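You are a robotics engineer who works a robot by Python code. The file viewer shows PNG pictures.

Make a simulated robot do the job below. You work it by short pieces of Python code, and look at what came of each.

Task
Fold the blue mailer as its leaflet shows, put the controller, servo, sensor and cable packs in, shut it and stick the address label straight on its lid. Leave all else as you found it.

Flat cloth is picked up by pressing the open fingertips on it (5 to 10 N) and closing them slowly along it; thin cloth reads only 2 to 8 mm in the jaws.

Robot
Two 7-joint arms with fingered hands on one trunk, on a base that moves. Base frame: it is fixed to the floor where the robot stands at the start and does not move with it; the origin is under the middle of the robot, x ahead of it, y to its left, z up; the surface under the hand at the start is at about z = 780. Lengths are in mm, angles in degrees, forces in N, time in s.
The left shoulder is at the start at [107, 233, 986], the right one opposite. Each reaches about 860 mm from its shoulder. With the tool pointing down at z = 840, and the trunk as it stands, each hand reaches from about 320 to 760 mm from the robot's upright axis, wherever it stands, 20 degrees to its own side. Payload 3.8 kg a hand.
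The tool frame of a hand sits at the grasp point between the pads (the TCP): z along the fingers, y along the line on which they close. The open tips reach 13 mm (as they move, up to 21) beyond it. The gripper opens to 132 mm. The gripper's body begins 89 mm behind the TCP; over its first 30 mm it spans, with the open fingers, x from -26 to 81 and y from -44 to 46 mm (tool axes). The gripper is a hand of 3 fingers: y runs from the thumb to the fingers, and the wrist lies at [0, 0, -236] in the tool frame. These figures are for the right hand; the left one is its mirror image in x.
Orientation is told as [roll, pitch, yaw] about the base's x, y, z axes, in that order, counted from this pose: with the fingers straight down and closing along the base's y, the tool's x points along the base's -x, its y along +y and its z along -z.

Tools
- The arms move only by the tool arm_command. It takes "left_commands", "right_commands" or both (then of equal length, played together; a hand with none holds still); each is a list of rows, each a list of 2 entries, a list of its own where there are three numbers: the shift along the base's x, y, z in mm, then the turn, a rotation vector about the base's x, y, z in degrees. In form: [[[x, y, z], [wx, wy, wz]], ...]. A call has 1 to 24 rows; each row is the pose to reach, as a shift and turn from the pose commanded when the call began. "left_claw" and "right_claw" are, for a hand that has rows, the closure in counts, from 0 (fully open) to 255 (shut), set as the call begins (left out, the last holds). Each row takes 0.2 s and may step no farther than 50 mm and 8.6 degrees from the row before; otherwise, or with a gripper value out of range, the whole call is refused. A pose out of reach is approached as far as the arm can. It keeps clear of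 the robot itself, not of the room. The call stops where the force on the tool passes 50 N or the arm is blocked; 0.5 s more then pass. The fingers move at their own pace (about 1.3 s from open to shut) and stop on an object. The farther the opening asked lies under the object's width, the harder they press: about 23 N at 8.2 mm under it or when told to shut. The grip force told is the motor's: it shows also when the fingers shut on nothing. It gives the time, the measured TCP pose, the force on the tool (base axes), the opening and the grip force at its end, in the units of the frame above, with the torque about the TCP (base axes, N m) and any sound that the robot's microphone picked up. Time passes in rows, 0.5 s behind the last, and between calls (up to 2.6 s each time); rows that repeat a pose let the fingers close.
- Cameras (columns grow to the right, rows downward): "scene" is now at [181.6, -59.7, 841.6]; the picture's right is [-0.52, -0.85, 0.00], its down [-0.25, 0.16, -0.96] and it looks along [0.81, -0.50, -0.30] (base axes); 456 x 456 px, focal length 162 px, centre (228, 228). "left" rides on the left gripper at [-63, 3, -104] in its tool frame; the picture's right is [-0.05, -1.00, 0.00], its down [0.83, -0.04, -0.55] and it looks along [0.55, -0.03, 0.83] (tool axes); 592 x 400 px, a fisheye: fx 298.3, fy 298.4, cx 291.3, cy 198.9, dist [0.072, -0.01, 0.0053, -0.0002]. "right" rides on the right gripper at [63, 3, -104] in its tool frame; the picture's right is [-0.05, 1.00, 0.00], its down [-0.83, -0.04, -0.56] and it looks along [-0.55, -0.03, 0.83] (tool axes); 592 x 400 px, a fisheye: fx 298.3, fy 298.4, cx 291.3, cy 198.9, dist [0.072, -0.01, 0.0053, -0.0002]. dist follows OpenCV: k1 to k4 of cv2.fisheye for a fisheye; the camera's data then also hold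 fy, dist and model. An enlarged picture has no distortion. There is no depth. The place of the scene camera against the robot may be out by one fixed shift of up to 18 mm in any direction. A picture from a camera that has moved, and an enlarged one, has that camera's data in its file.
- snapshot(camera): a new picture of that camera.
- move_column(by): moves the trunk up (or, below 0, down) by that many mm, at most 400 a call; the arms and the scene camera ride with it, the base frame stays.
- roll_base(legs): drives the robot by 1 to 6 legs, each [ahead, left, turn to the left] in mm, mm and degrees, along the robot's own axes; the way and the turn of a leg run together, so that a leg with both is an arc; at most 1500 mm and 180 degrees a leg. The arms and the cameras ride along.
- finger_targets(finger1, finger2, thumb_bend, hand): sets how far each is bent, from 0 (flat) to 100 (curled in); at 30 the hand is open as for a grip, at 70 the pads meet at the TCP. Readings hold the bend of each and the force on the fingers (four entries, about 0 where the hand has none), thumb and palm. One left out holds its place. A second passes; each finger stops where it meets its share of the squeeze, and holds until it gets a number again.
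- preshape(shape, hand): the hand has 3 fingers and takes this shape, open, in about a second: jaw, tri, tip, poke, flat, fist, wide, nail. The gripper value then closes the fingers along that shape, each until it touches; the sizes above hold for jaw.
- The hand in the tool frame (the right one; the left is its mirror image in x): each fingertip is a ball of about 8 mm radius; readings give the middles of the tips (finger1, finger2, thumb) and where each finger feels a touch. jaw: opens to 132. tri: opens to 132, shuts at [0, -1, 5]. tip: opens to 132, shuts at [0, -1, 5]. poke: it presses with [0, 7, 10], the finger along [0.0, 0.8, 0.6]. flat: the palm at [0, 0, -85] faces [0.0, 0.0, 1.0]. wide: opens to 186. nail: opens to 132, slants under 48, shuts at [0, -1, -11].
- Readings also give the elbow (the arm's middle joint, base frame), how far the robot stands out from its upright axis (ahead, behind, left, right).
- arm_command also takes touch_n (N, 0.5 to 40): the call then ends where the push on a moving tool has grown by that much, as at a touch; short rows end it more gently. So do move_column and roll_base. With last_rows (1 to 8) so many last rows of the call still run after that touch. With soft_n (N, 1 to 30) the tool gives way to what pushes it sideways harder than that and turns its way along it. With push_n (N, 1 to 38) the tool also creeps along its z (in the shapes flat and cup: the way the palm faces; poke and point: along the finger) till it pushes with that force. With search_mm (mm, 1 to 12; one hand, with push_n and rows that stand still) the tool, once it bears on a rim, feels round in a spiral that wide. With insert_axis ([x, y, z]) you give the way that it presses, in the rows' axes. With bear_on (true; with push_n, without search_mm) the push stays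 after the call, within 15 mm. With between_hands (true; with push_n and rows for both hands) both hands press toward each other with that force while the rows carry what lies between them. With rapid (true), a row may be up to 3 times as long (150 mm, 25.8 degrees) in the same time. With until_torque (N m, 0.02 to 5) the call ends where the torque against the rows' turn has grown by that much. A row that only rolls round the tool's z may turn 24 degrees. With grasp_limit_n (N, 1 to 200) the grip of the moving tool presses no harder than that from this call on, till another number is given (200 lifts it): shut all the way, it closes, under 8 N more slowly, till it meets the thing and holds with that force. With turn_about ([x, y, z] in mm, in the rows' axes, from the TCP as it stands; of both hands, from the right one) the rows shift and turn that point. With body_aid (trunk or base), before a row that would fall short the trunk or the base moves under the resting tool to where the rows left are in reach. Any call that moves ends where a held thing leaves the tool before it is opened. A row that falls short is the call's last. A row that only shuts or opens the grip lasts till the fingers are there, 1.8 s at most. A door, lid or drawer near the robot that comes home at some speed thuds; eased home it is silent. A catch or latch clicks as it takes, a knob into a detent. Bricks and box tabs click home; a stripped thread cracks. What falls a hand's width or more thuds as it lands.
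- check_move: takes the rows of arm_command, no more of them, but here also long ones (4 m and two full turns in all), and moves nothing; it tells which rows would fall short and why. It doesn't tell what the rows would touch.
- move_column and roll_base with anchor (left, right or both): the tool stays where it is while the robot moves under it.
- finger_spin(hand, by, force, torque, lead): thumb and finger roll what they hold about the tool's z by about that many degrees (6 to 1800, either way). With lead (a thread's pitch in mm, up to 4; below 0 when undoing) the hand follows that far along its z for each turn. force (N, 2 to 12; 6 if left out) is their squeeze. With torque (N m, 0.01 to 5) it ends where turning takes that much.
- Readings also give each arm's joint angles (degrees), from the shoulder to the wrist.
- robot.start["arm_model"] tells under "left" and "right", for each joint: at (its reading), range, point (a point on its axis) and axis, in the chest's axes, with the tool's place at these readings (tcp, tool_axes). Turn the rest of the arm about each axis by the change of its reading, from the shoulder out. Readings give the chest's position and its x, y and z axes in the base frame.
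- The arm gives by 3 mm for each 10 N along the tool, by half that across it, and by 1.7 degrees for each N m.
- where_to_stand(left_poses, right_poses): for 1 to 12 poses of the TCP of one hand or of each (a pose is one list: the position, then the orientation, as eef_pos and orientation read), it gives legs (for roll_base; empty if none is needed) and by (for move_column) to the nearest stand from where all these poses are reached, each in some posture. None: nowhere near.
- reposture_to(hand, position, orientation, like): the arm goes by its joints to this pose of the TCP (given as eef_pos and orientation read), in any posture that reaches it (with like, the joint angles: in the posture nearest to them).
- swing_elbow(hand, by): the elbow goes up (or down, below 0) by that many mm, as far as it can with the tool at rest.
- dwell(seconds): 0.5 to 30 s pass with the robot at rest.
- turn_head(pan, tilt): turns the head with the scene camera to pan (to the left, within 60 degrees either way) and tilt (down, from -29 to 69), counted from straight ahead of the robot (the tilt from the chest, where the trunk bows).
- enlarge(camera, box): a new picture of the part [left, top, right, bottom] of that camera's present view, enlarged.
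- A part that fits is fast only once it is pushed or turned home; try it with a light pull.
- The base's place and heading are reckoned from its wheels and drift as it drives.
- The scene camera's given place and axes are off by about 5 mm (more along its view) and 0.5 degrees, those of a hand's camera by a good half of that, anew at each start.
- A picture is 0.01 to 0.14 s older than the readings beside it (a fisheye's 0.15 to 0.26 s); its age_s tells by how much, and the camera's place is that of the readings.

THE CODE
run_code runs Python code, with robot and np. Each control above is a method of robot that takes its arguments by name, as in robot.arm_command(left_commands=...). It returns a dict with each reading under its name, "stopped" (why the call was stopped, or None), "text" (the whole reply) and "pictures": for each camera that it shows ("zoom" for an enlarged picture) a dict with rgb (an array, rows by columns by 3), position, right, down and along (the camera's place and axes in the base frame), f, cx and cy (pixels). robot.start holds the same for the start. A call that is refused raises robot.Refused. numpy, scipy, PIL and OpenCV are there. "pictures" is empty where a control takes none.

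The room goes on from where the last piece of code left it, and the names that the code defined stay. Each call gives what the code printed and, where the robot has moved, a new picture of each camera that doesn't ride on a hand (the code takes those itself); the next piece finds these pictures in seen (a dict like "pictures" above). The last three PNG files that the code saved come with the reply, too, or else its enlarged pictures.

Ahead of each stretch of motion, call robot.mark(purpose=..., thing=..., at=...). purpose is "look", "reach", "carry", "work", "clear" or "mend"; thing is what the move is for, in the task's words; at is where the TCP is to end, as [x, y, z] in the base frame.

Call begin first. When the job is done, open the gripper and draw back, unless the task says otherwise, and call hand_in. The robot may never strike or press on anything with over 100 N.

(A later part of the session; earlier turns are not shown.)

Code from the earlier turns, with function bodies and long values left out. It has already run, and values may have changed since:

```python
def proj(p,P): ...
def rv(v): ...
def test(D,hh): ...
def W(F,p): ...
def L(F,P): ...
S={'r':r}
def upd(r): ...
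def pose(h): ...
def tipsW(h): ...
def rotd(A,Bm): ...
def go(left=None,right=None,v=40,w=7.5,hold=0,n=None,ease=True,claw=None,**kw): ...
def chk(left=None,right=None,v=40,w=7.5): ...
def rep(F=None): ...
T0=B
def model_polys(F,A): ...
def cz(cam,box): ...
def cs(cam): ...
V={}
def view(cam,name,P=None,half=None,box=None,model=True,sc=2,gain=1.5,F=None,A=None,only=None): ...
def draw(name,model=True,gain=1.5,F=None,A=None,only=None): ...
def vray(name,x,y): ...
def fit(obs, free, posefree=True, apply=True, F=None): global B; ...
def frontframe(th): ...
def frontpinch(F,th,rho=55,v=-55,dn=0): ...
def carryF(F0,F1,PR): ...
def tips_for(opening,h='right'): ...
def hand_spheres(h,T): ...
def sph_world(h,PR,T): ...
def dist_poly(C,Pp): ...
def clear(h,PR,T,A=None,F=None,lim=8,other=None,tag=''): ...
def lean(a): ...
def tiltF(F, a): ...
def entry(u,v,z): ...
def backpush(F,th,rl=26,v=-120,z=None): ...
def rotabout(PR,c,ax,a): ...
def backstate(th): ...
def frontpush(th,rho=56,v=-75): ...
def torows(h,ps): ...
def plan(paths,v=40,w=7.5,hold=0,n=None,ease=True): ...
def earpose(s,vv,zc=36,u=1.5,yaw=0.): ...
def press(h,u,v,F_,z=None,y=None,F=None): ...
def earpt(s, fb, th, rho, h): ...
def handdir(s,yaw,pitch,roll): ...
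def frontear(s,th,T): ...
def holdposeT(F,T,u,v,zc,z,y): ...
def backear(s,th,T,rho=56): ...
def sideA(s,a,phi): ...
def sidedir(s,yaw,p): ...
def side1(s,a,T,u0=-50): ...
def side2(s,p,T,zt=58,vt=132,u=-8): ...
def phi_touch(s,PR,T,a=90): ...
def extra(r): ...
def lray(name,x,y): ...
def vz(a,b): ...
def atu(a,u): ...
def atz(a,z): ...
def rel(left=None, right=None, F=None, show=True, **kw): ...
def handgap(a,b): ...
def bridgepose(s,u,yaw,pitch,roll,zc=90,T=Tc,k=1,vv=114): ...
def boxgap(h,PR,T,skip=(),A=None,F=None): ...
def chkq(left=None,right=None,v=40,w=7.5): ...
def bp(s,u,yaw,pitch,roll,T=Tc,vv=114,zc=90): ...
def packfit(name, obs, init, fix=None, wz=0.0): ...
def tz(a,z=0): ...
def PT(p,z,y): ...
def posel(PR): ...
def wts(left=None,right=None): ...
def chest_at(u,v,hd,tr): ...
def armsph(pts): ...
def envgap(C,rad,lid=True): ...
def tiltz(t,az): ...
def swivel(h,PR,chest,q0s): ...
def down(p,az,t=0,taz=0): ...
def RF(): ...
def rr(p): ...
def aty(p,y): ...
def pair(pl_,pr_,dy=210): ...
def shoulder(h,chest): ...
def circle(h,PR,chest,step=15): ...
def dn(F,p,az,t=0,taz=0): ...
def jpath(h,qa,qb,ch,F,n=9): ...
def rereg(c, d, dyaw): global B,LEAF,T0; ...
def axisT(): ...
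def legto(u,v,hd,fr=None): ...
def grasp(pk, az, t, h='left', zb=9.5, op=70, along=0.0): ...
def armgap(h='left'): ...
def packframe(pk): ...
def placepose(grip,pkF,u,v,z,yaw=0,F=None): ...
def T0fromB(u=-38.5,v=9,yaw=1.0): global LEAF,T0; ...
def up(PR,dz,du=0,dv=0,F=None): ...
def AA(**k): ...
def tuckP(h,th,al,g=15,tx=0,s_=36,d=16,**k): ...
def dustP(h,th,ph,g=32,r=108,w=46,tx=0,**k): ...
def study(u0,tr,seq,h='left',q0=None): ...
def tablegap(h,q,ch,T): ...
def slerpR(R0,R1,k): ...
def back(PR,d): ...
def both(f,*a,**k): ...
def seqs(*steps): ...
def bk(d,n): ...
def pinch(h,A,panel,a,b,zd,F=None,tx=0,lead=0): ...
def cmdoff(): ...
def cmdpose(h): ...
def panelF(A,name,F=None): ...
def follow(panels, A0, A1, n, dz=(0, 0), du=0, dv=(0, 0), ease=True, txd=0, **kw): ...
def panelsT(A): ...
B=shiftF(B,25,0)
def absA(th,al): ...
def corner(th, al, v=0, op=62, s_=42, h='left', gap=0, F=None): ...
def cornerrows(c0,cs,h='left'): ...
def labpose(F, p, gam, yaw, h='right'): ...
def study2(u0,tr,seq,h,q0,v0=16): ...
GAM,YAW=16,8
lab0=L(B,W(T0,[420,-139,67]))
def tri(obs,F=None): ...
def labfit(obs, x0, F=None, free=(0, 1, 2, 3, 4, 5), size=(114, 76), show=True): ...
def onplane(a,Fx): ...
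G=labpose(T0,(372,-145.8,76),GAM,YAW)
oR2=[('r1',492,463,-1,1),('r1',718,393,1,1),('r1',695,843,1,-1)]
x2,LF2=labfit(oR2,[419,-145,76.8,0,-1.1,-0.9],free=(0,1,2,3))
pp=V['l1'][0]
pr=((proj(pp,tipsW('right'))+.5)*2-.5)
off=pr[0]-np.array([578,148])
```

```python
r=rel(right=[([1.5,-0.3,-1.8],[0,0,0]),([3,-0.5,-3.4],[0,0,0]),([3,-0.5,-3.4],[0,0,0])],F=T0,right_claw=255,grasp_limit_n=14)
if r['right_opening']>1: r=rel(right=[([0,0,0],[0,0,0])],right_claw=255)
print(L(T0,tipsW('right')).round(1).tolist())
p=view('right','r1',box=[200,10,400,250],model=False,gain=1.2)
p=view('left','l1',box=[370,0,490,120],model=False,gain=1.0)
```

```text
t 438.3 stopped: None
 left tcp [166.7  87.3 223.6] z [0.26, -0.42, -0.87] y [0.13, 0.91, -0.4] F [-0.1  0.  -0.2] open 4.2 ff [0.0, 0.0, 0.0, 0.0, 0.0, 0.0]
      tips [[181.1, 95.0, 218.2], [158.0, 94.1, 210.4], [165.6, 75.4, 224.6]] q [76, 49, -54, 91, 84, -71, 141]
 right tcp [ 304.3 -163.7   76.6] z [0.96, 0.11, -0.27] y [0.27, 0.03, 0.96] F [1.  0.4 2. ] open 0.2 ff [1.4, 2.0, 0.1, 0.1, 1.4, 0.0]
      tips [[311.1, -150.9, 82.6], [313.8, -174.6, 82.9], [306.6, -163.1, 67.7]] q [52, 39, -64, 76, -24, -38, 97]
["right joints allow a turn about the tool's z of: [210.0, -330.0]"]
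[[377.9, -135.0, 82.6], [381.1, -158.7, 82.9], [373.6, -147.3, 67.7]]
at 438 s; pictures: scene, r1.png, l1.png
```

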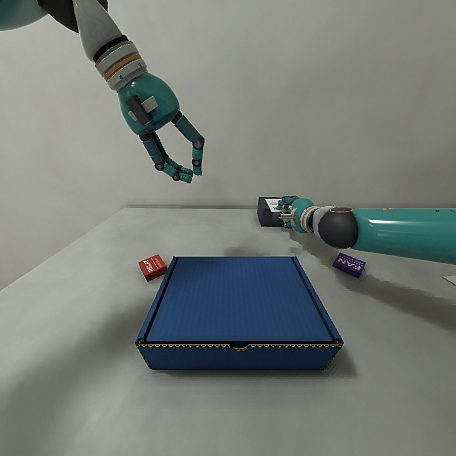

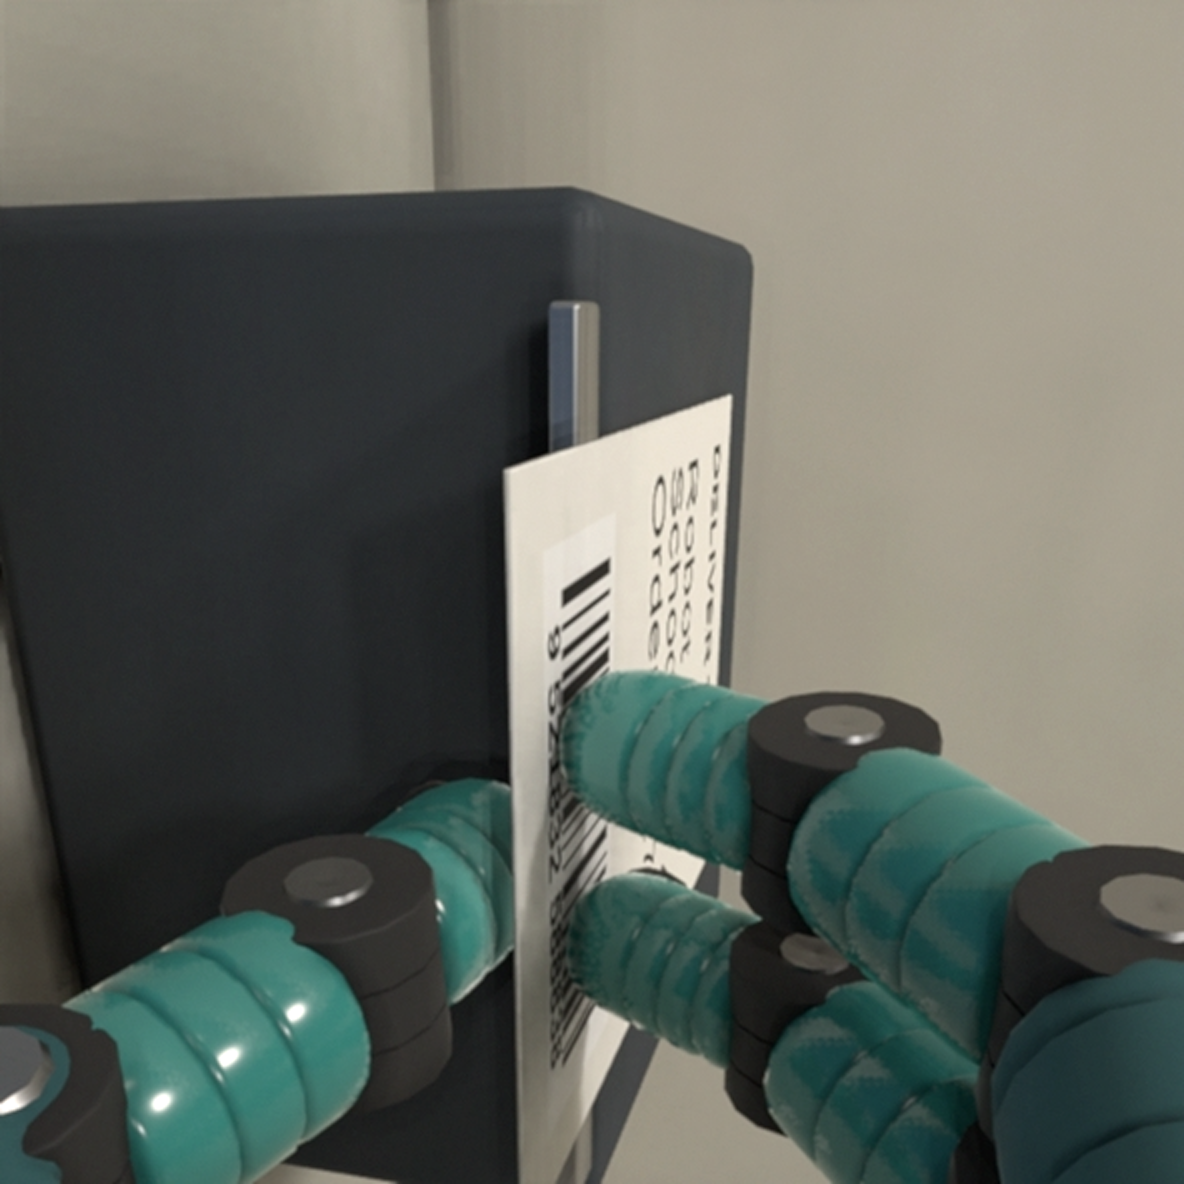

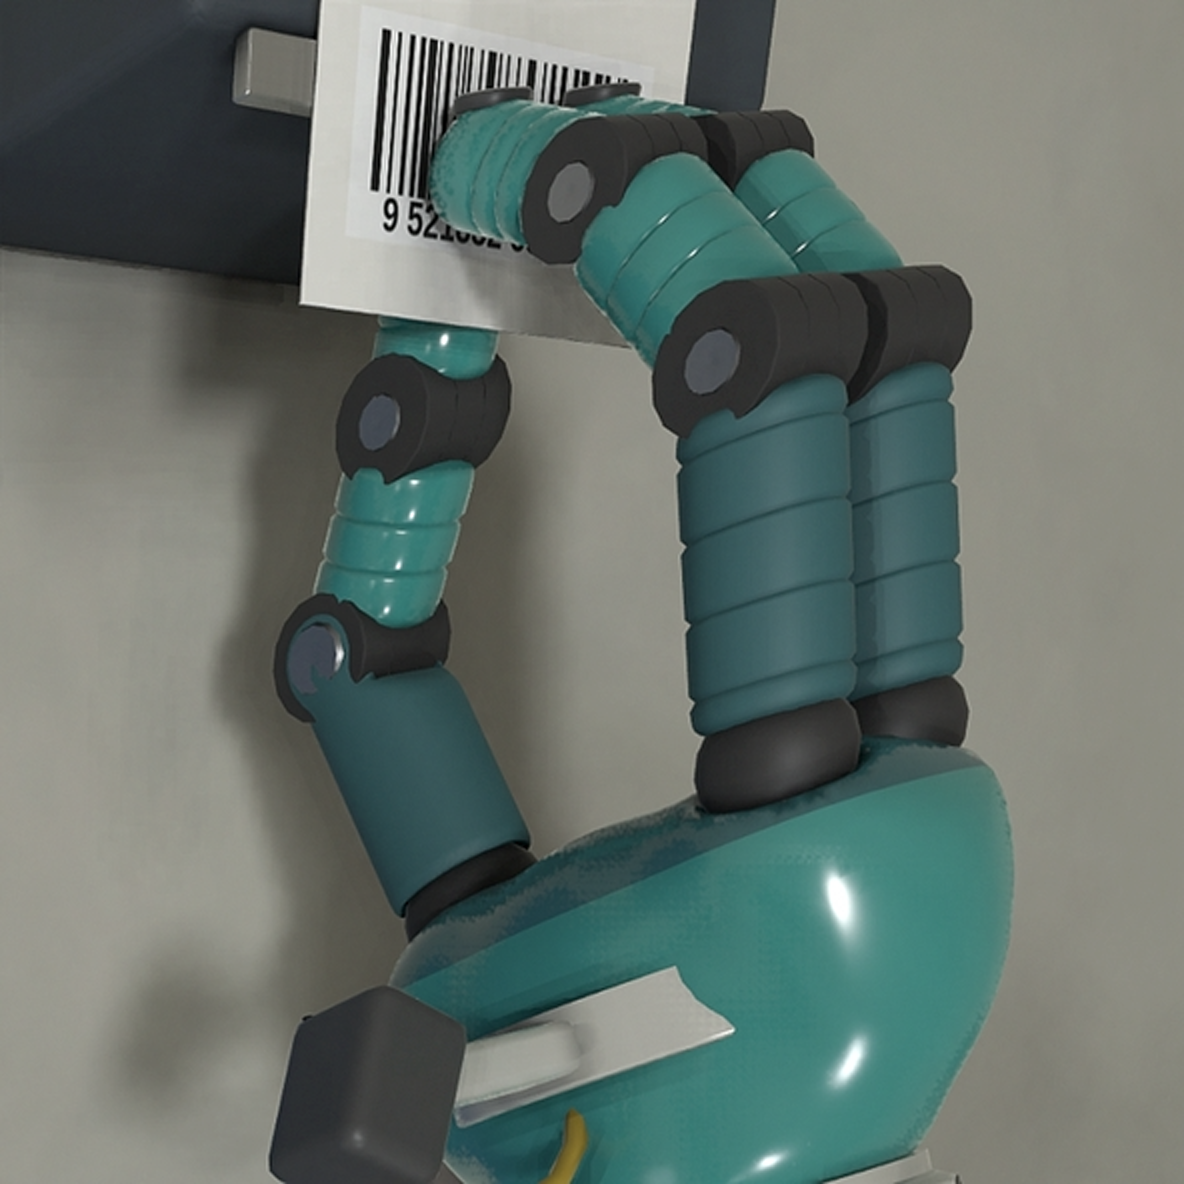

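```python
robot.mark(purpose='carry',thing='address label',at=labpose(B,(-38,-20,125),26,8)[0].round().tolist())
r=rel(right=[([0,0,1],[0,0,0]),([-0.5,0,4],[0,0,0]),([-1.5,0,8],[0,0,0]),([-3,0,13],[0,0,0]),([-4.5,0,18],[0,0,0])],F=T0,touch_n=8)
print(L(T0,tipsW('right')).round(1).tolist())
p=view('right','r1',box=[200,10,400,250],model=False,gain=1.2)
p=view('scene','s2',P=lab0,half=36,model=False,gain=1.2)
```

```text
t 439.8 stopped: None
 left tcp [166.8  87.3 223.8] z [0.26, -0.42, -0.87] y [0.13, 0.91, -0.4] F [-0.5  0.3  0.2] open 4.2 ff [0.1, 0.1, 0.0, 0.1, 0.0, 0.0]
      tips [[181.2, 95.0, 218.4], [158.1, 94.1, 210.6], [165.7, 75.4, 224.8]] q [76, 49, -54, 91, 84, -71, 141]
 right tcp [ 300.1 -162.1   92.8] z [0.96, 0.11, -0.27] y [0.27, 0.03, 0.96] F [ 0.6 -0.2  0. ] open 0.2 ff [5.7, 7.1, 0.1, 0.0, 12.5, 0.0]
      tips [[305.4, -149.2, 97.3], [309.1, -173.5, 97.1], [300.5, -162.0, 85.6]] q [53, 41, -64, 80, -21, -40, 94]
["right joints allow a turn about the tool's z of: [200.0, -330.0]"]
[[372.2, -133.4, 97.3], [376.3, -157.7, 97.1], [367.6, -146.4, 85.6]]
at 440 s; pictures: scene, r1.png, s2.png
```

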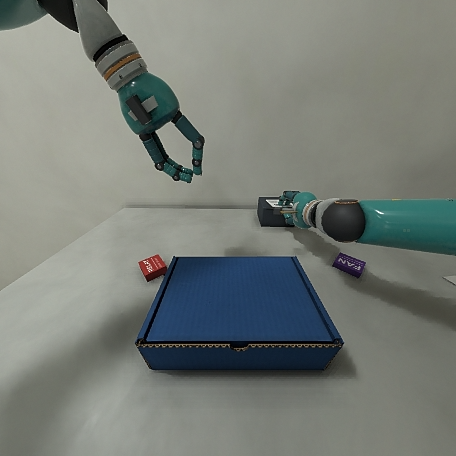

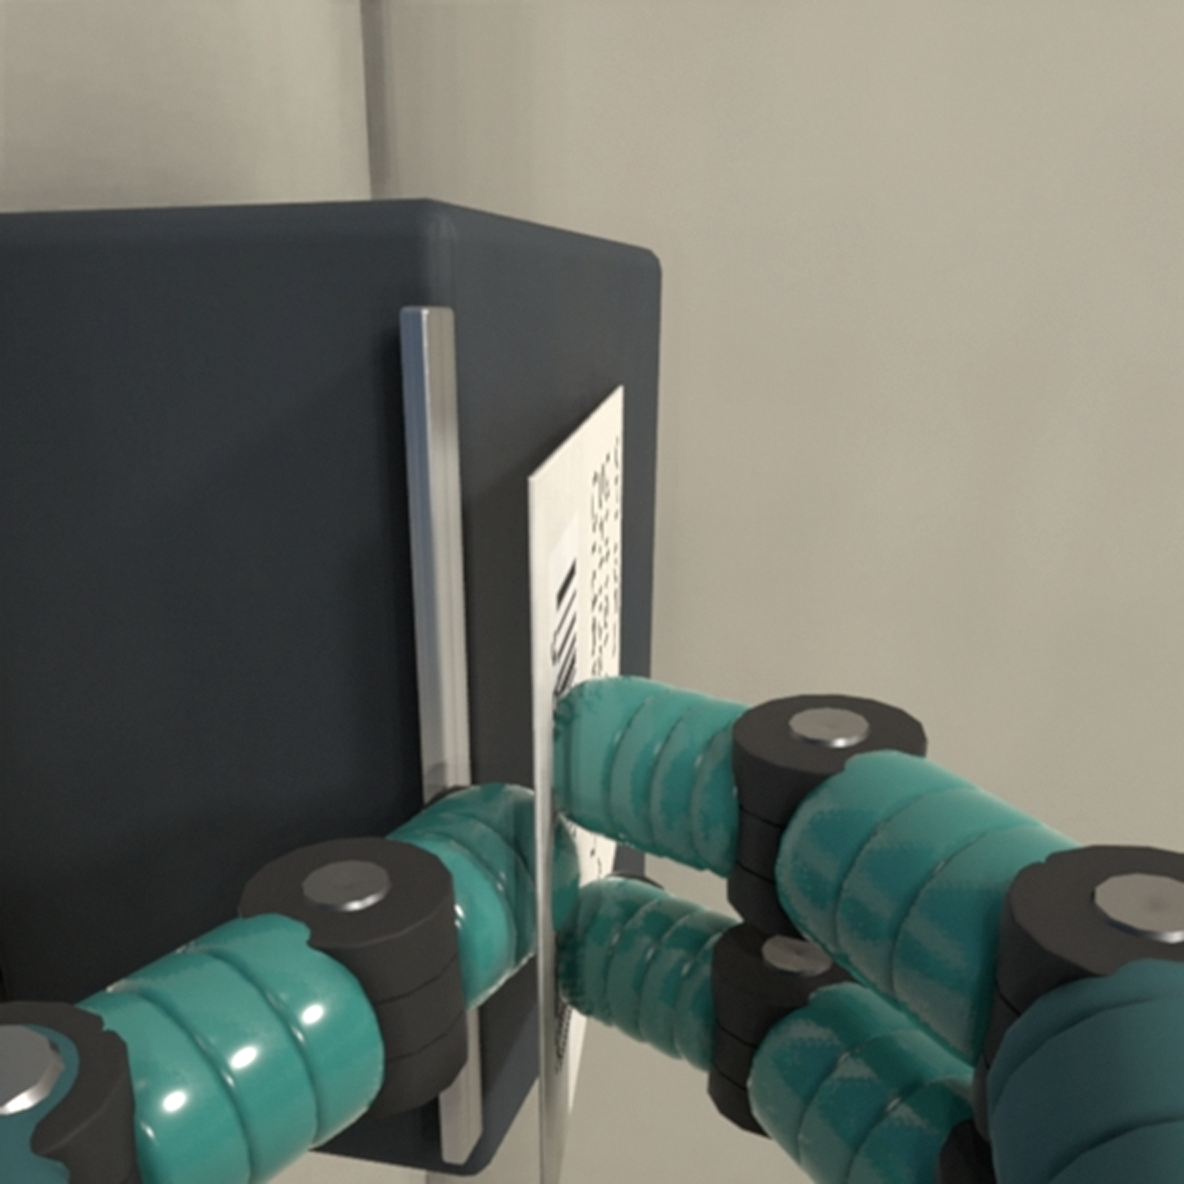

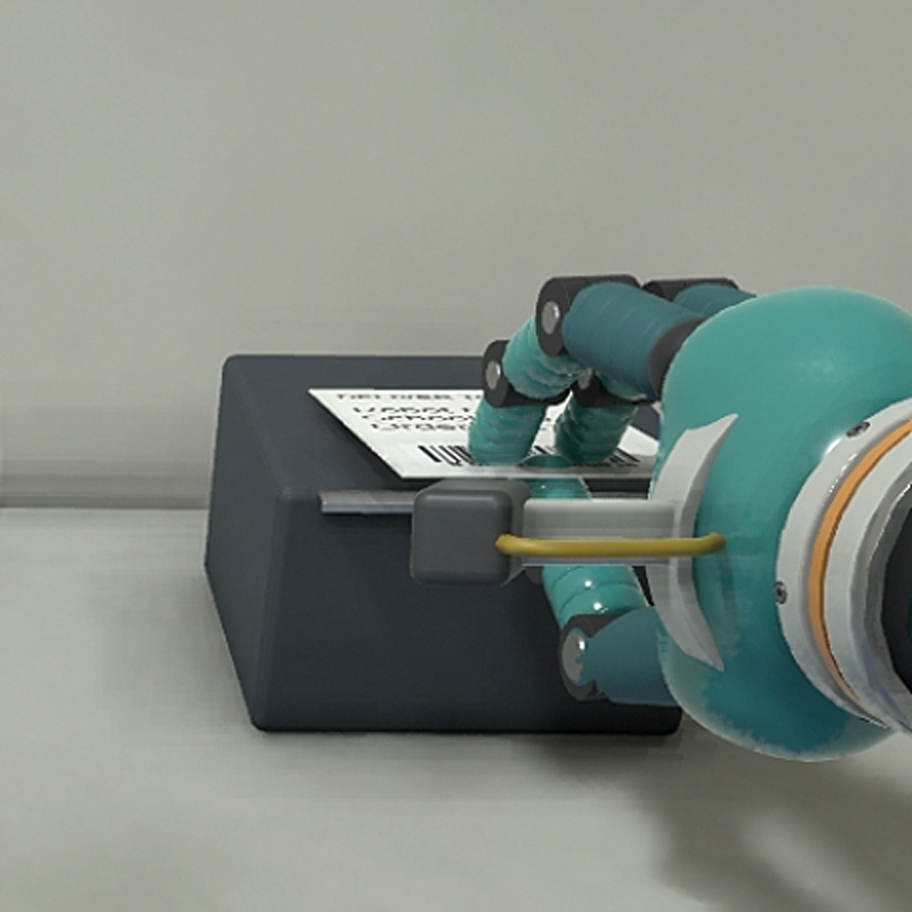

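```python
P,R=pose('right')
r=go(right=[up((P,R),18,-5),up((P,R),42,-22,4),up((P,R),58,-55,14)],v=22)
p=view('right','r1',box=[200,10,400,290],model=False,gain=1.2)
c=L(B,pose('right')[0]+pose('right')[1][:,2]*40)
p=view('scene','s2',P=c,half=40,model=False,gain=1.2)
p=view('left','l1',P=c,half=85,model=False,gain=1.0)
```

```text
t 441.2 stopped: None
 left tcp [166.7  87.3 223.7] z [0.26, -0.42, -0.87] y [0.13, 0.91, -0.4] F [ 0.   0.2 -0.8] open 4.2 ff [0.1, 0.0, 0.0, 0.1, 0.0, 0.0]
      tips [[181.1, 95.0, 218.3], [158.0, 94.1, 210.5], [165.6, 75.4, 224.7]] q [76, 49, -54, 91, 84, -71, 141]
 right tcp [ 244.6 -147.4  150.5] z [0.96, 0.11, -0.27] y [0.27, 0.03, 0.96] F [-0.2  0.9 -0.2] open 0.2 ff [6.2, 6.7, 0.0, 0.0, 12.9, 0.0]
      tips [[249.9, -134.5, 155.0], [252.8, -158.5, 153.5], [246.0, -146.9, 143.9]] q [53, 49, -64, 102, -13, -54, 89]
at 441 s; pictures: scene, r1.png, s2.png, l1.png
```

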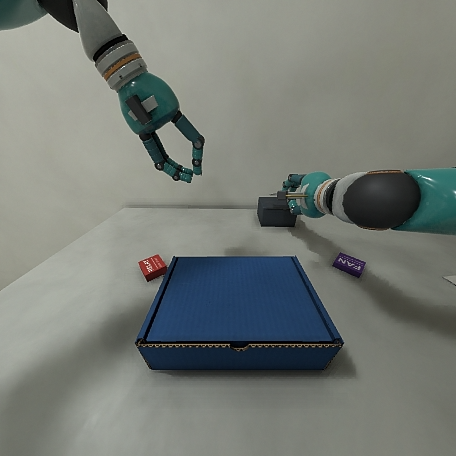

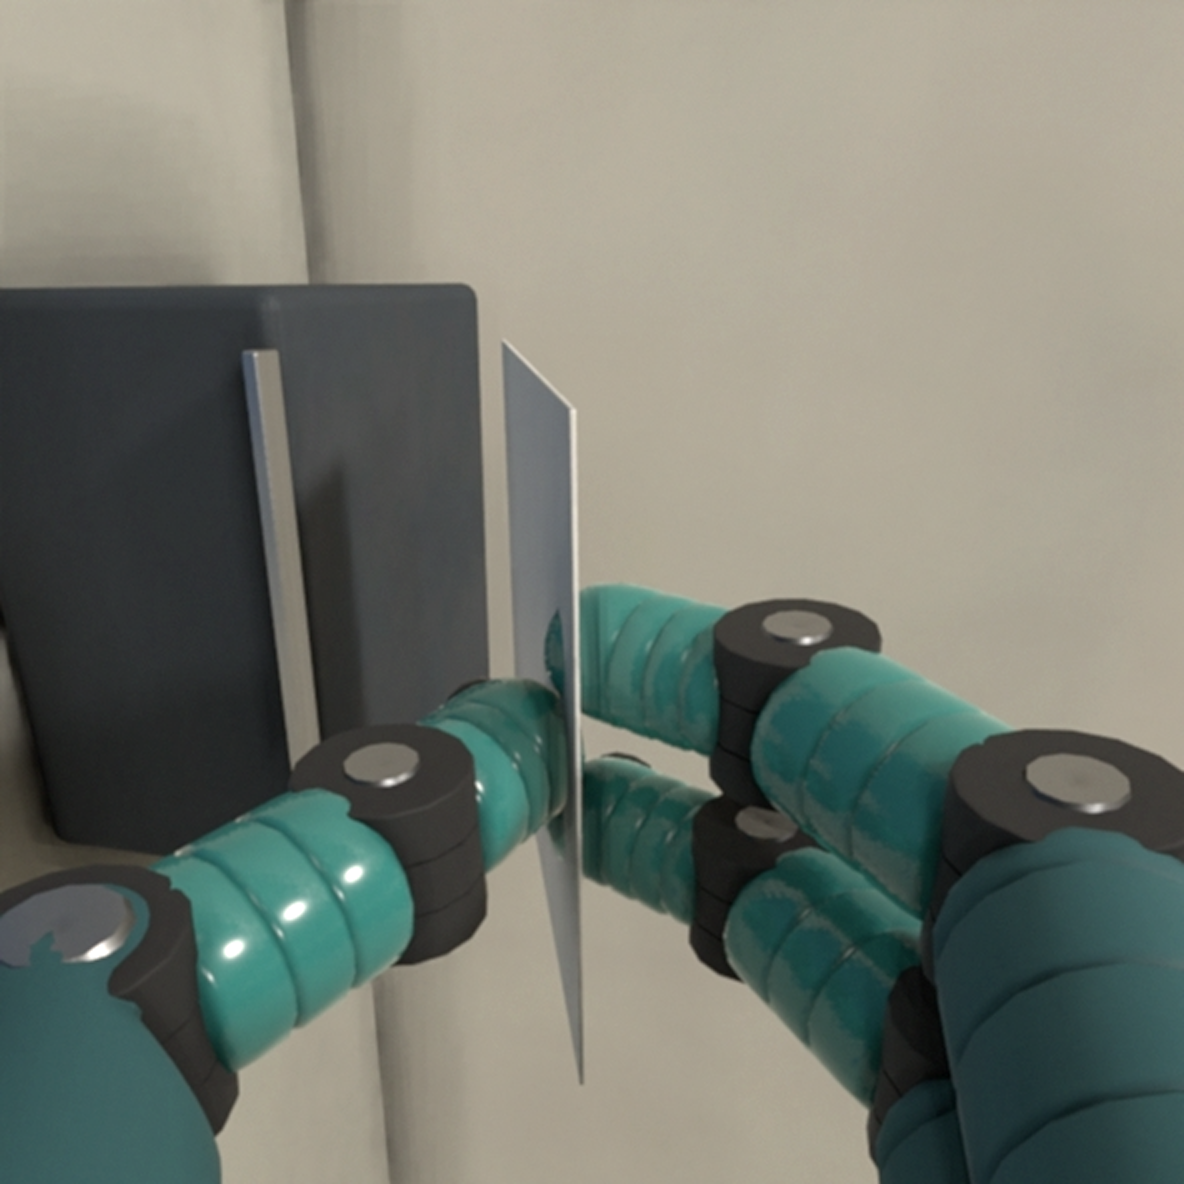

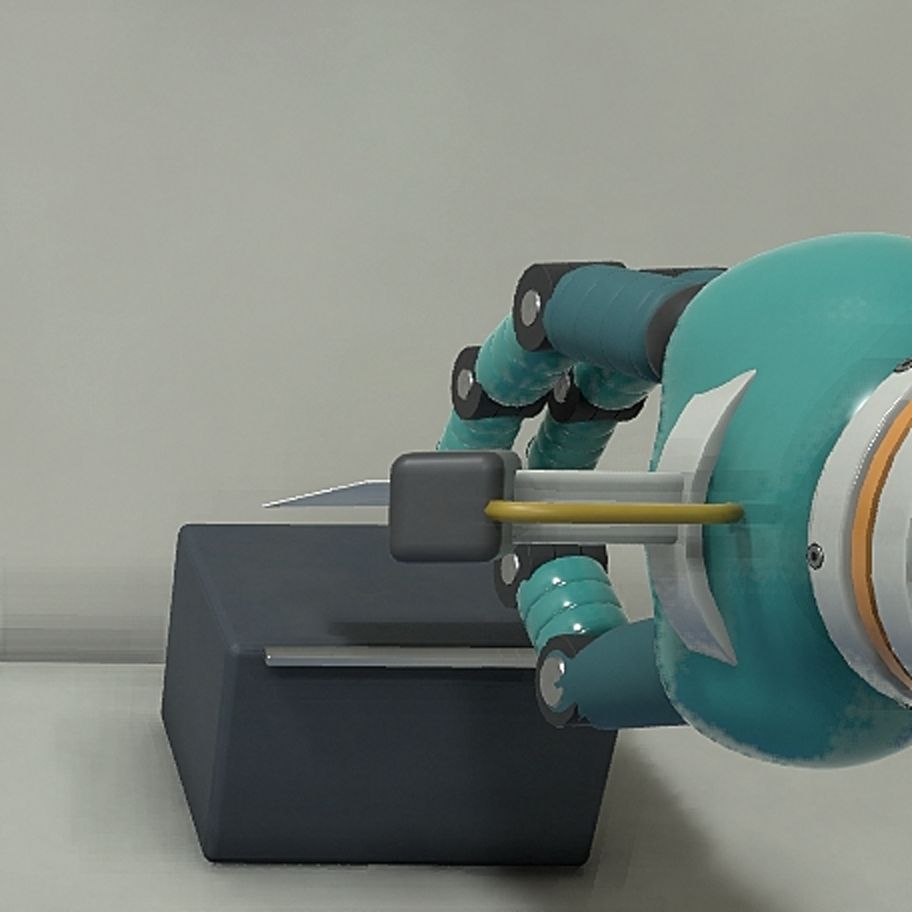

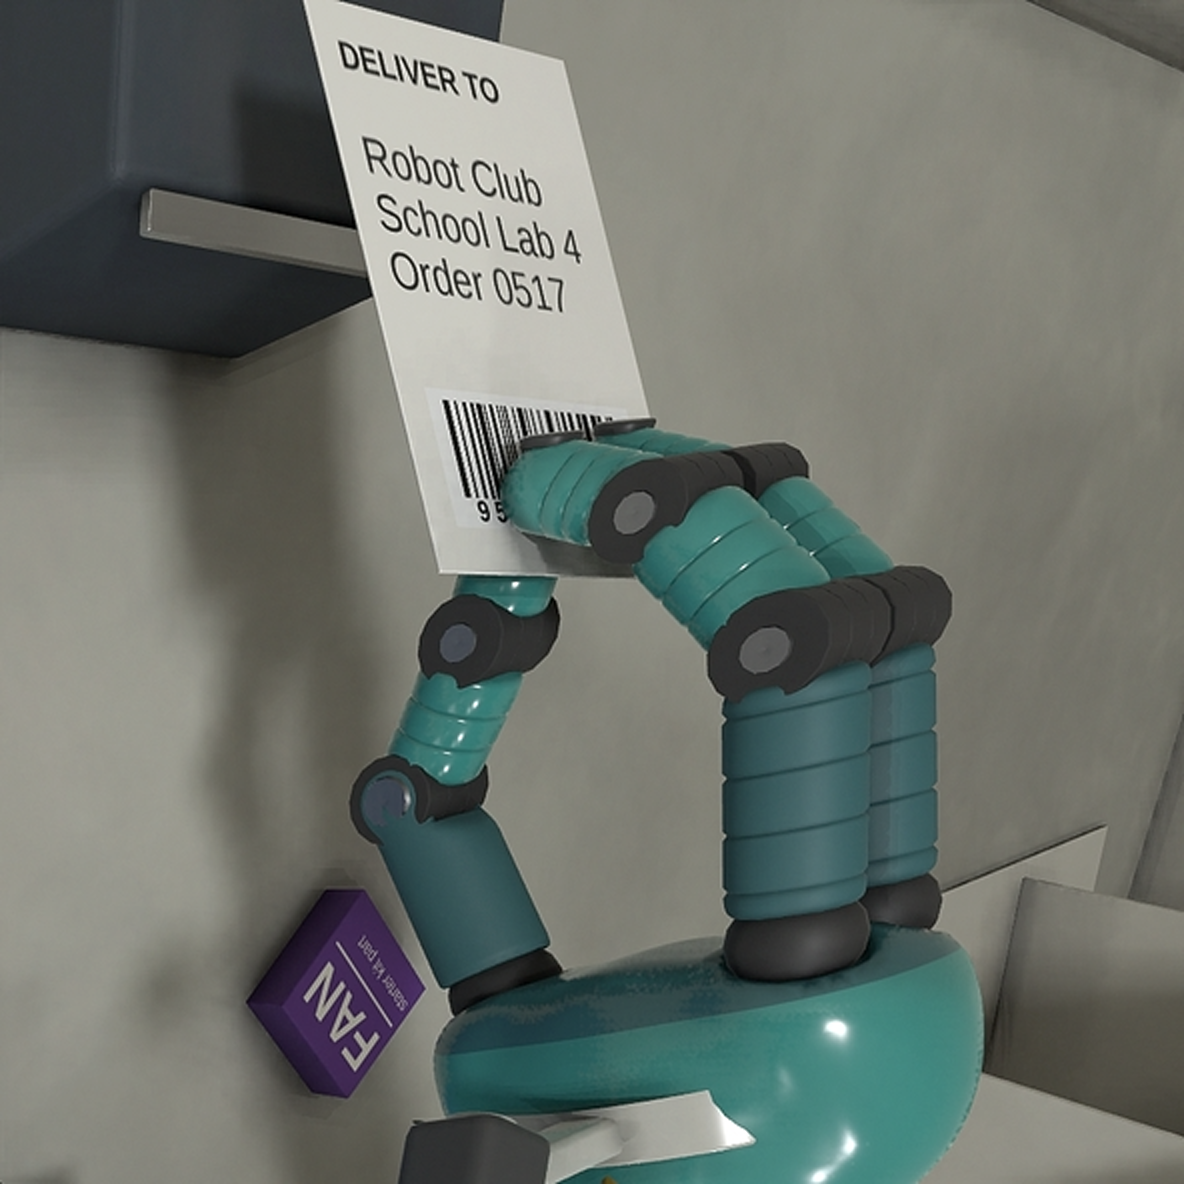

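```python
oR=[('r1',574,409,-1,1),('r1',583,1083,-1,-1),('r1',503,341,1,1)]; oL=[('l1',439,573,-1,1),('l1',563,61,1,-1)]; oS=[('s2',263,506,1,1),('s2',366,481,-1,1)]
c0=L(T0,pose('right')[0]+pose('right')[1][:,2]*48)
x,LF=labfit(oR+oL+oS,np.r_[c0,0,20,0]); x2,LF2=labfit(oR,np.r_[c0,0,20,0])
print(L(LF,tipsW('right')).round(1).tolist(),L(LF2,tipsW('right')).round(1).tolist())
```

```text
label [355.49, -132.15, 133.19, -0.26, 21.34, -0.05] res [0.4 1.2 0.6 2.4 1.6 2.  1.8]
label [355.74, -131.77, 133.97, -0.21, 21.0, -1.09] res [0. 0. 0.]
[[-44.3, 12.1, 6.1], [-40.6, -11.8, 6.0], [-43.7, -0.3, -5.6]] [[-44.2, 11.6, 5.8], [-40.5, -12.2, 5.2], [-43.7, -0.6, -6.2]]
at 441 s; pictures: none, as the robot has not moved
```

```python
LH=(pose('right'),(0.5*(LF[0]+LF2[0]),slerpR(LF[1],LF2[1],0.4)))   # grip pose, label frame
def labgrip(far_u,v,far_z,pitch,yaw=0,roll=0,F=None):
    F=F or B; Rl=F[1]@rv([0,0,yaw])@rv([0,pitch,0])@rv([roll,0,0]); return carryF(LH[1],(W(F,[far_u,v,far_z])-Rl[:,0]*57,Rl),LH[0])
Tr=np.array(S['r']['right_fingertips'])
for pt in (16,19,22,25,28):
    g=labgrip(57,-20.2,79,pt); print(pt,L(B,g[0]).round(),boxgap('right',g,Tr)); 
study2(-505,200,[('place',labgrip(57,-20.2,79,24))],'right',[28,16,-38,118,-17,-73,42])
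r=upd(robot.roll_base(legs=[[-182,0,0]])); rep(); print(axisT())
p=view('scene','s2',P=[0,0,50],half=70,model=True,gain=1.6,only=['lid','front','bL','bR'])
p=view('left','l0',model=True,gain=1.2,only=['lid','front','bL','bR'])
```

```text
16 [-43. -21. 108.] (-2.7, np.str_('thJ2'), 'front')
19 [-42. -21. 113.] (0.4, np.str_('thJ2'), 'front')
22 [-40. -21. 118.] (6.0, np.str_('thJ2'), 'front')
25 [-38. -21. 123.] (12.6, np.str_('thJ2'), 'front')
28 [-35. -21. 128.] (19.4, np.str_('thJ2'), 'front')
  place      err  0.0 q [27, 16, -41, 113, -27, -64, 51] wrist [308, -69, 196] elbow [144, -300, 102] D 392 arm-box 176 env (362, 'leaf')
t 443.3 stopped: None
 left tcp [-12.1  84.5 222.2] z [0.26, -0.42, -0.87] y [0.13, 0.91, -0.4] F [ 0.2 -0.7  0. ] open 4.2 ff [0.1, 0.1, 0.0, 0.0, 0.1, 0.2]
      tips [[2.3, 92.2, 216.8], [-20.7, 91.4, 209.0], [-13.2, 72.7, 223.2]] q [76, 49, -54, 91, 84, -71, 141]
 right tcp [  65.5 -151.5  149.8] z [0.96, 0.1, -0.28] y [0.28, 0.03, 0.96] F [ 0.9 -0.1  0.3] open 0.2 ff [5.7, 7.0, 0.1, 0.0, 12.6, 0.0]
      tips [[71.3, -139.2, 154.9], [73.7, -162.3, 152.3], [66.9, -150.9, 143.1]] q [53, 49, -64, 102, -13, -54, 89]
[-500.8   10.6    0.8]
at 443 s; pictures: scene, s2.png, l0.png
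```

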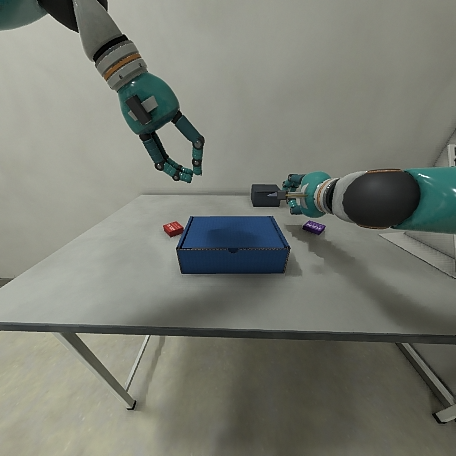

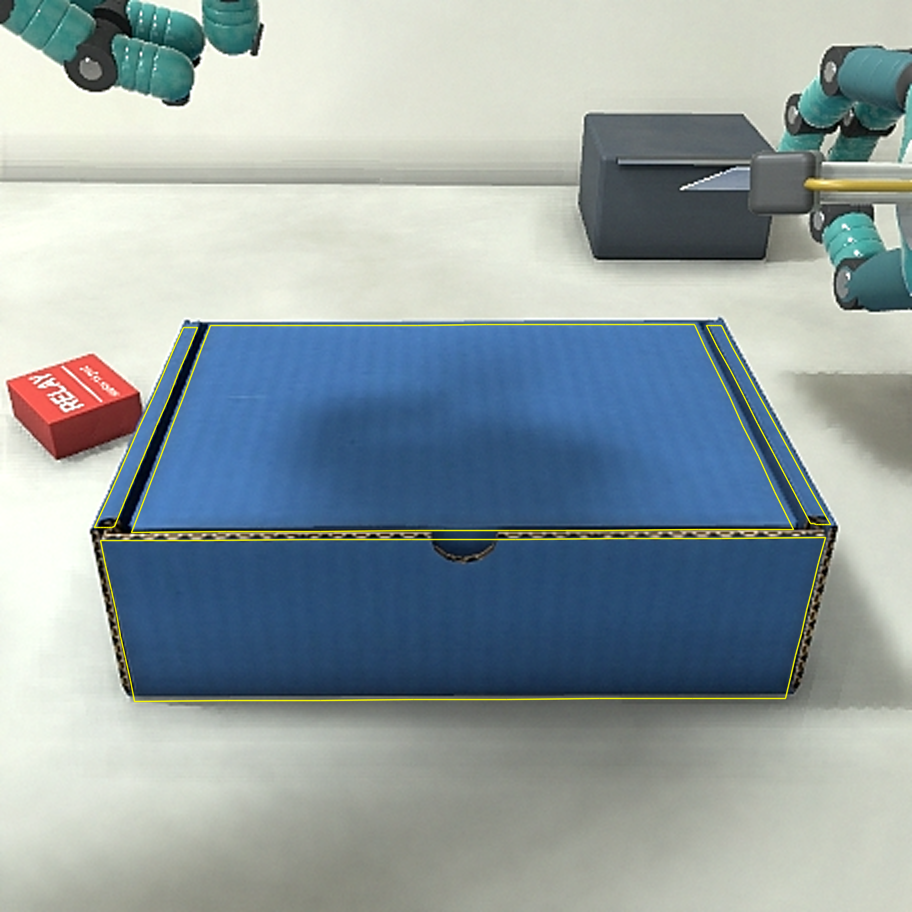

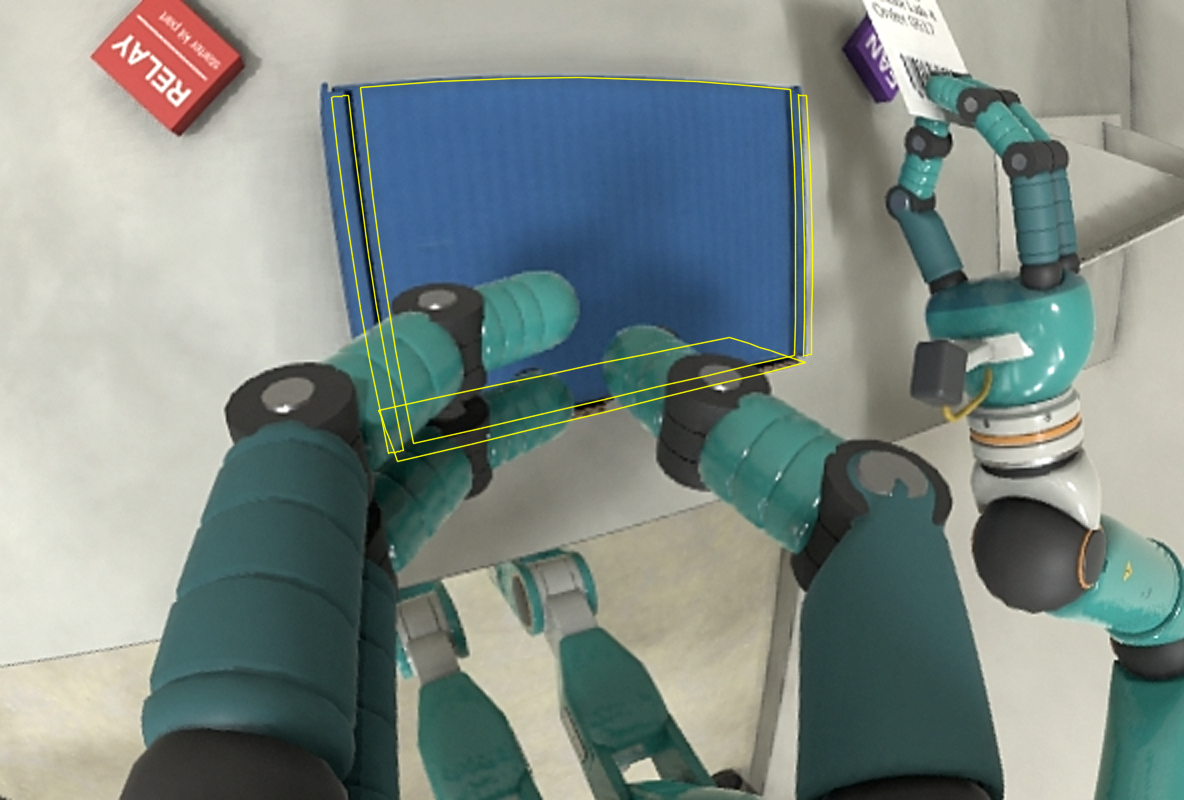

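```python
obs=[('s2',187,321,'sL',78.3,197.5),('s2',720,320,'sR',78.3,-197.5),('s2',94,528,'sL',-78.3,197.5),('s2',835,526,'sR',-78.3,-197.5),('l0',325,85,'sL',78.3,197.5),('l0',799,88,'sR',78.3,-197.5),('l0',803,358,'sR',-78.3,-197.5),('s2',134,696,'front',-77,118),('s2',786,695,'front',-77,-118)]
fit(obs,[]); T0fromB(63.9,9.7,1.1)
Tl=np.array(S['r']['left_fingertips']); RLp=pose('left')[1]
def pinpose(u,v,z,R=None):
    R=RLp if R is None else R; return (W(B,[u,v,z])-R@Tl[1],R)
HR=labgrip(57,-20.2,93,24); HL=pinpose(42,18,150)
pathR=[labgrip(120,-90,112,22),labgrip(66,-28,104,24),HR]; pathL=[pinpose(20,75,200),HL]
pl_=plan({'left':pathL,'right':pathR},30,6)
def labC(PR): Fk=carryF(LH[0],PR,LH[1]); return np.array([W(Fk,[a,b,0]) for a,b in [(-57,38),(-57,-38),(57,-38),(57,38)]])
def lgap(a,b): nm,C,rad=sph_world('left',a,Tl); return round((dist_poly(C,labC(b))-rad).min())
print([handgap(('left',a,Tl),('right',b,Tr))[0] for a,b in zip(pl_['left'],pl_['right'])]); print([lgap(a,b) for a,b in zip(pl_['left'],pl_['right'])]); print([boxgap('right',b,Tr)[0] for b in pl_['right']])
PIN=pinpose(50,-20,91); print(handgap(('left',PIN,Tl),('right',labgrip(57,-20.2,79,24),Tr)))
chk(left=pathL+[PIN],right=pathR+[labgrip(57,-20.2,79,24)])
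```

```text
shift [ 1.2  0.6 -0.1] {} res [1.3 1.5 1.8 1.6 1.7 3.9 4.4 0.8 1.5]
box in table frame [65.1 10.3] 1.0
[np.float64(135.4), np.float64(123.0), np.float64(116.5), np.float64(86.7), np.float64(64.5), np.float64(60.4), np.float64(64.3)]
[181, 145, 111, 79, 54, 33, 38]
[39.3, 34.3, 36.7, 36.1, 35.3, 32.1, 23.6]
(np.float64(39.4), 'block', 'f1J3')
6 rows; every row is in reach
left fingertips at the last pose, as now bent (base frame): [[533.0, -172.0, 887.0], [511.0, -177.0, 879.0], [523.0, -194.0, 893.0]]
right fingertips at the last pose, as now bent (base frame): [[425.0, -183.0, 907.0], [432.0, -205.0, 905.0], [423.0, -196.0, 895.0]]
at 443 s; pictures: scene
```

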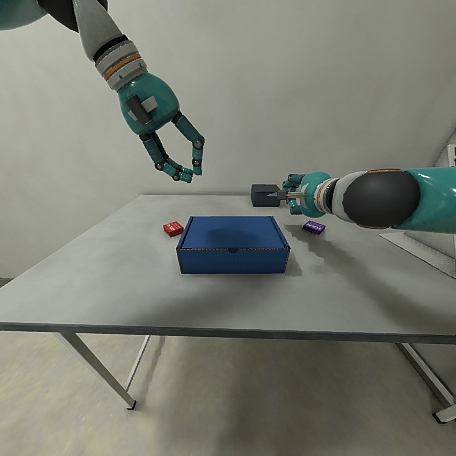

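```python
robot.mark(purpose='carry',thing='address label',at=labgrip(57,-20.2,79,24)[0].round().tolist())
HR=labgrip(57,-20.2,95,24); pathR[-1]=HR
r=go(left=pathL,right=pathR,v=26,w=6)
Fk=carryF(LH[0],pose('right'),LH[1]); print(L(B,labC(pose('right'))).round(1).tolist(),rotd(B[1],Fk[1]))
p=view('left','l0',model=False,gain=1.2)
p=view('scene','s2',P=[0,0,70],half=62,model=False,gain=1.4)
p=view('right','r0',model=False,gain=1.3)
```

```text
t 446.2 stopped: None
 left tcp [ 50.2  11.8 170.5] z [0.26, -0.42, -0.87] y [0.13, 0.91, -0.4] F [ 0.7 -0.2 -0.9] open 4.2 ff [0.0, 0.0, 0.1, 0.0, 0.0, 0.0]
      tips [[64.7, 19.5, 165.2], [41.7, 18.7, 157.2], [49.1, -0.0, 171.5]] q [80, 31, -58, 66, 80, -66, 132]
 right tcp [-37.4 -21.6 137.5] z [0.94, 0.13, -0.31] y [0.31, 0.03, 0.95] F [ 0.7 -0.6  0.6] open 0.2 ff [5.7, 7.0, 0.1, 0.0, 12.7, 0.0]
      tips [[-31.9, -9.2, 142.5], [-28.9, -32.1, 139.6], [-36.3, -20.9, 130.8]] q [51, 33, -69, 112, -18, -77, 84]
[[-46.3, 17.5, 141.6], [-46.0, -58.5, 141.5], [58.6, -58.1, 96.2], [58.3, 17.9, 96.3]] [-4.5 22.9  0.2]
at 446 s; pictures: scene, l0.png, s2.png, r0.png
```

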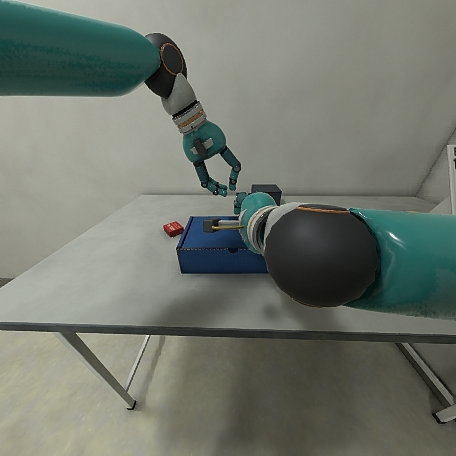

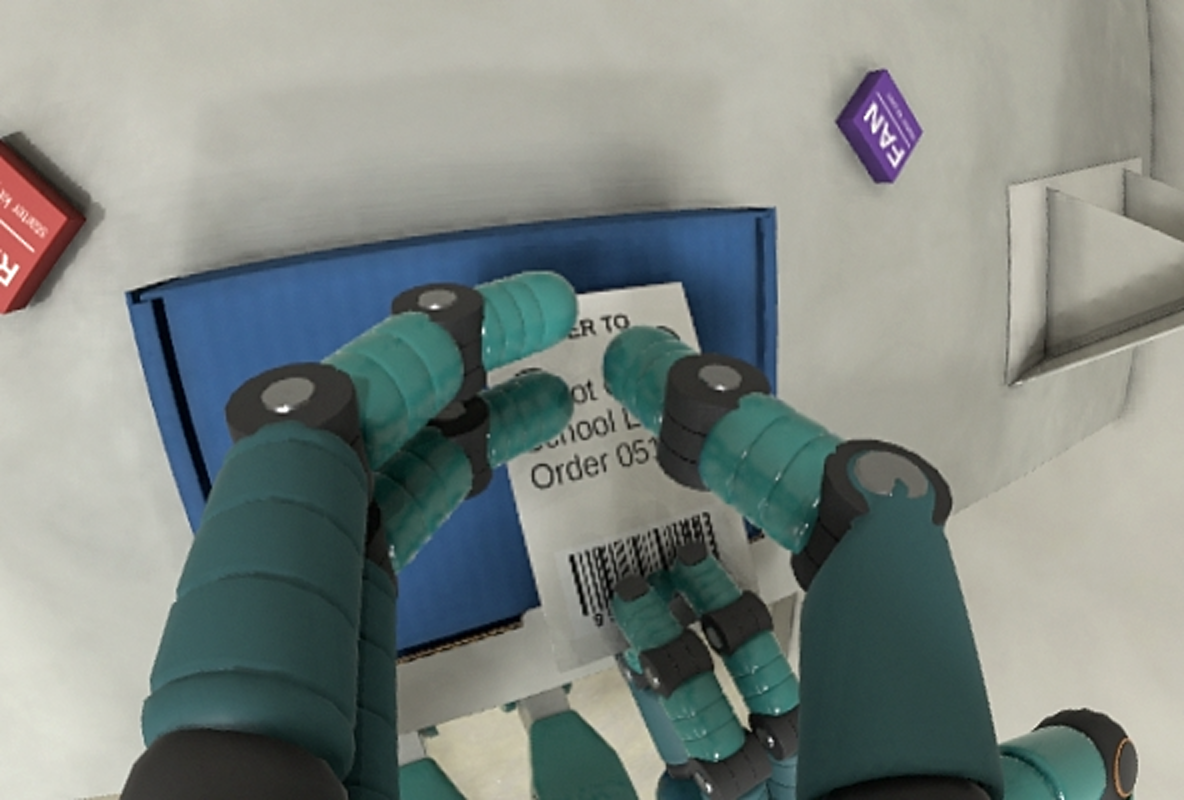

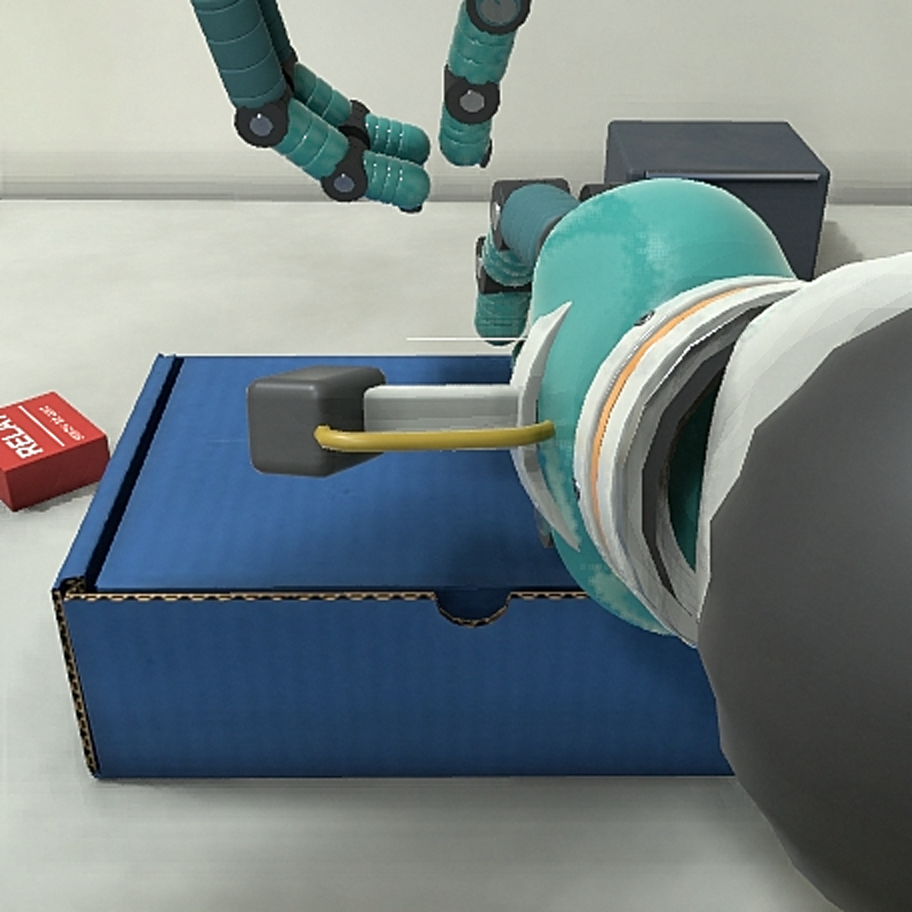

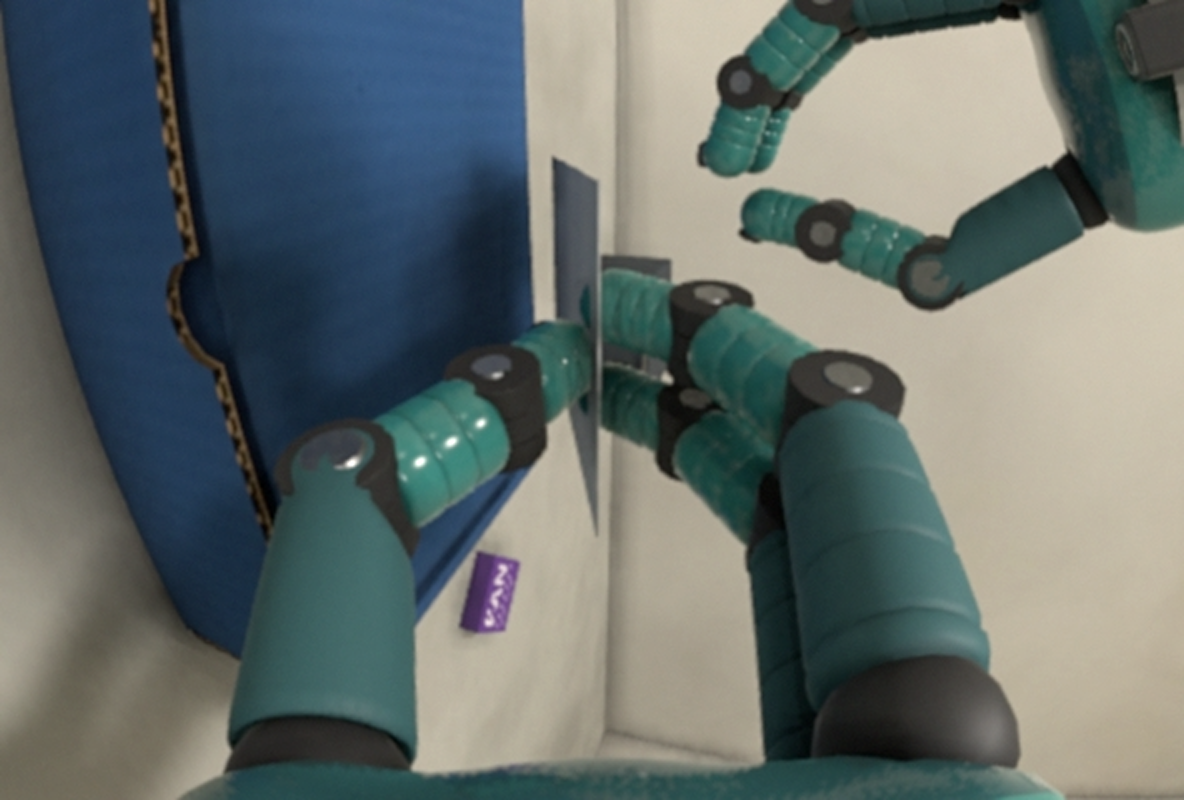

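```python
p=view('left','l1',box=[270,85,410,225],model=False,gain=1.3)
p=view('left','l2',box=[235,210,395,370],model=False,gain=1.3)
p=view('left','l3',box=[50,110,150,210],model=False,gain=1.3)
```

```text
at 446 s; pictures: l1.png, l2.png, l3.png
```

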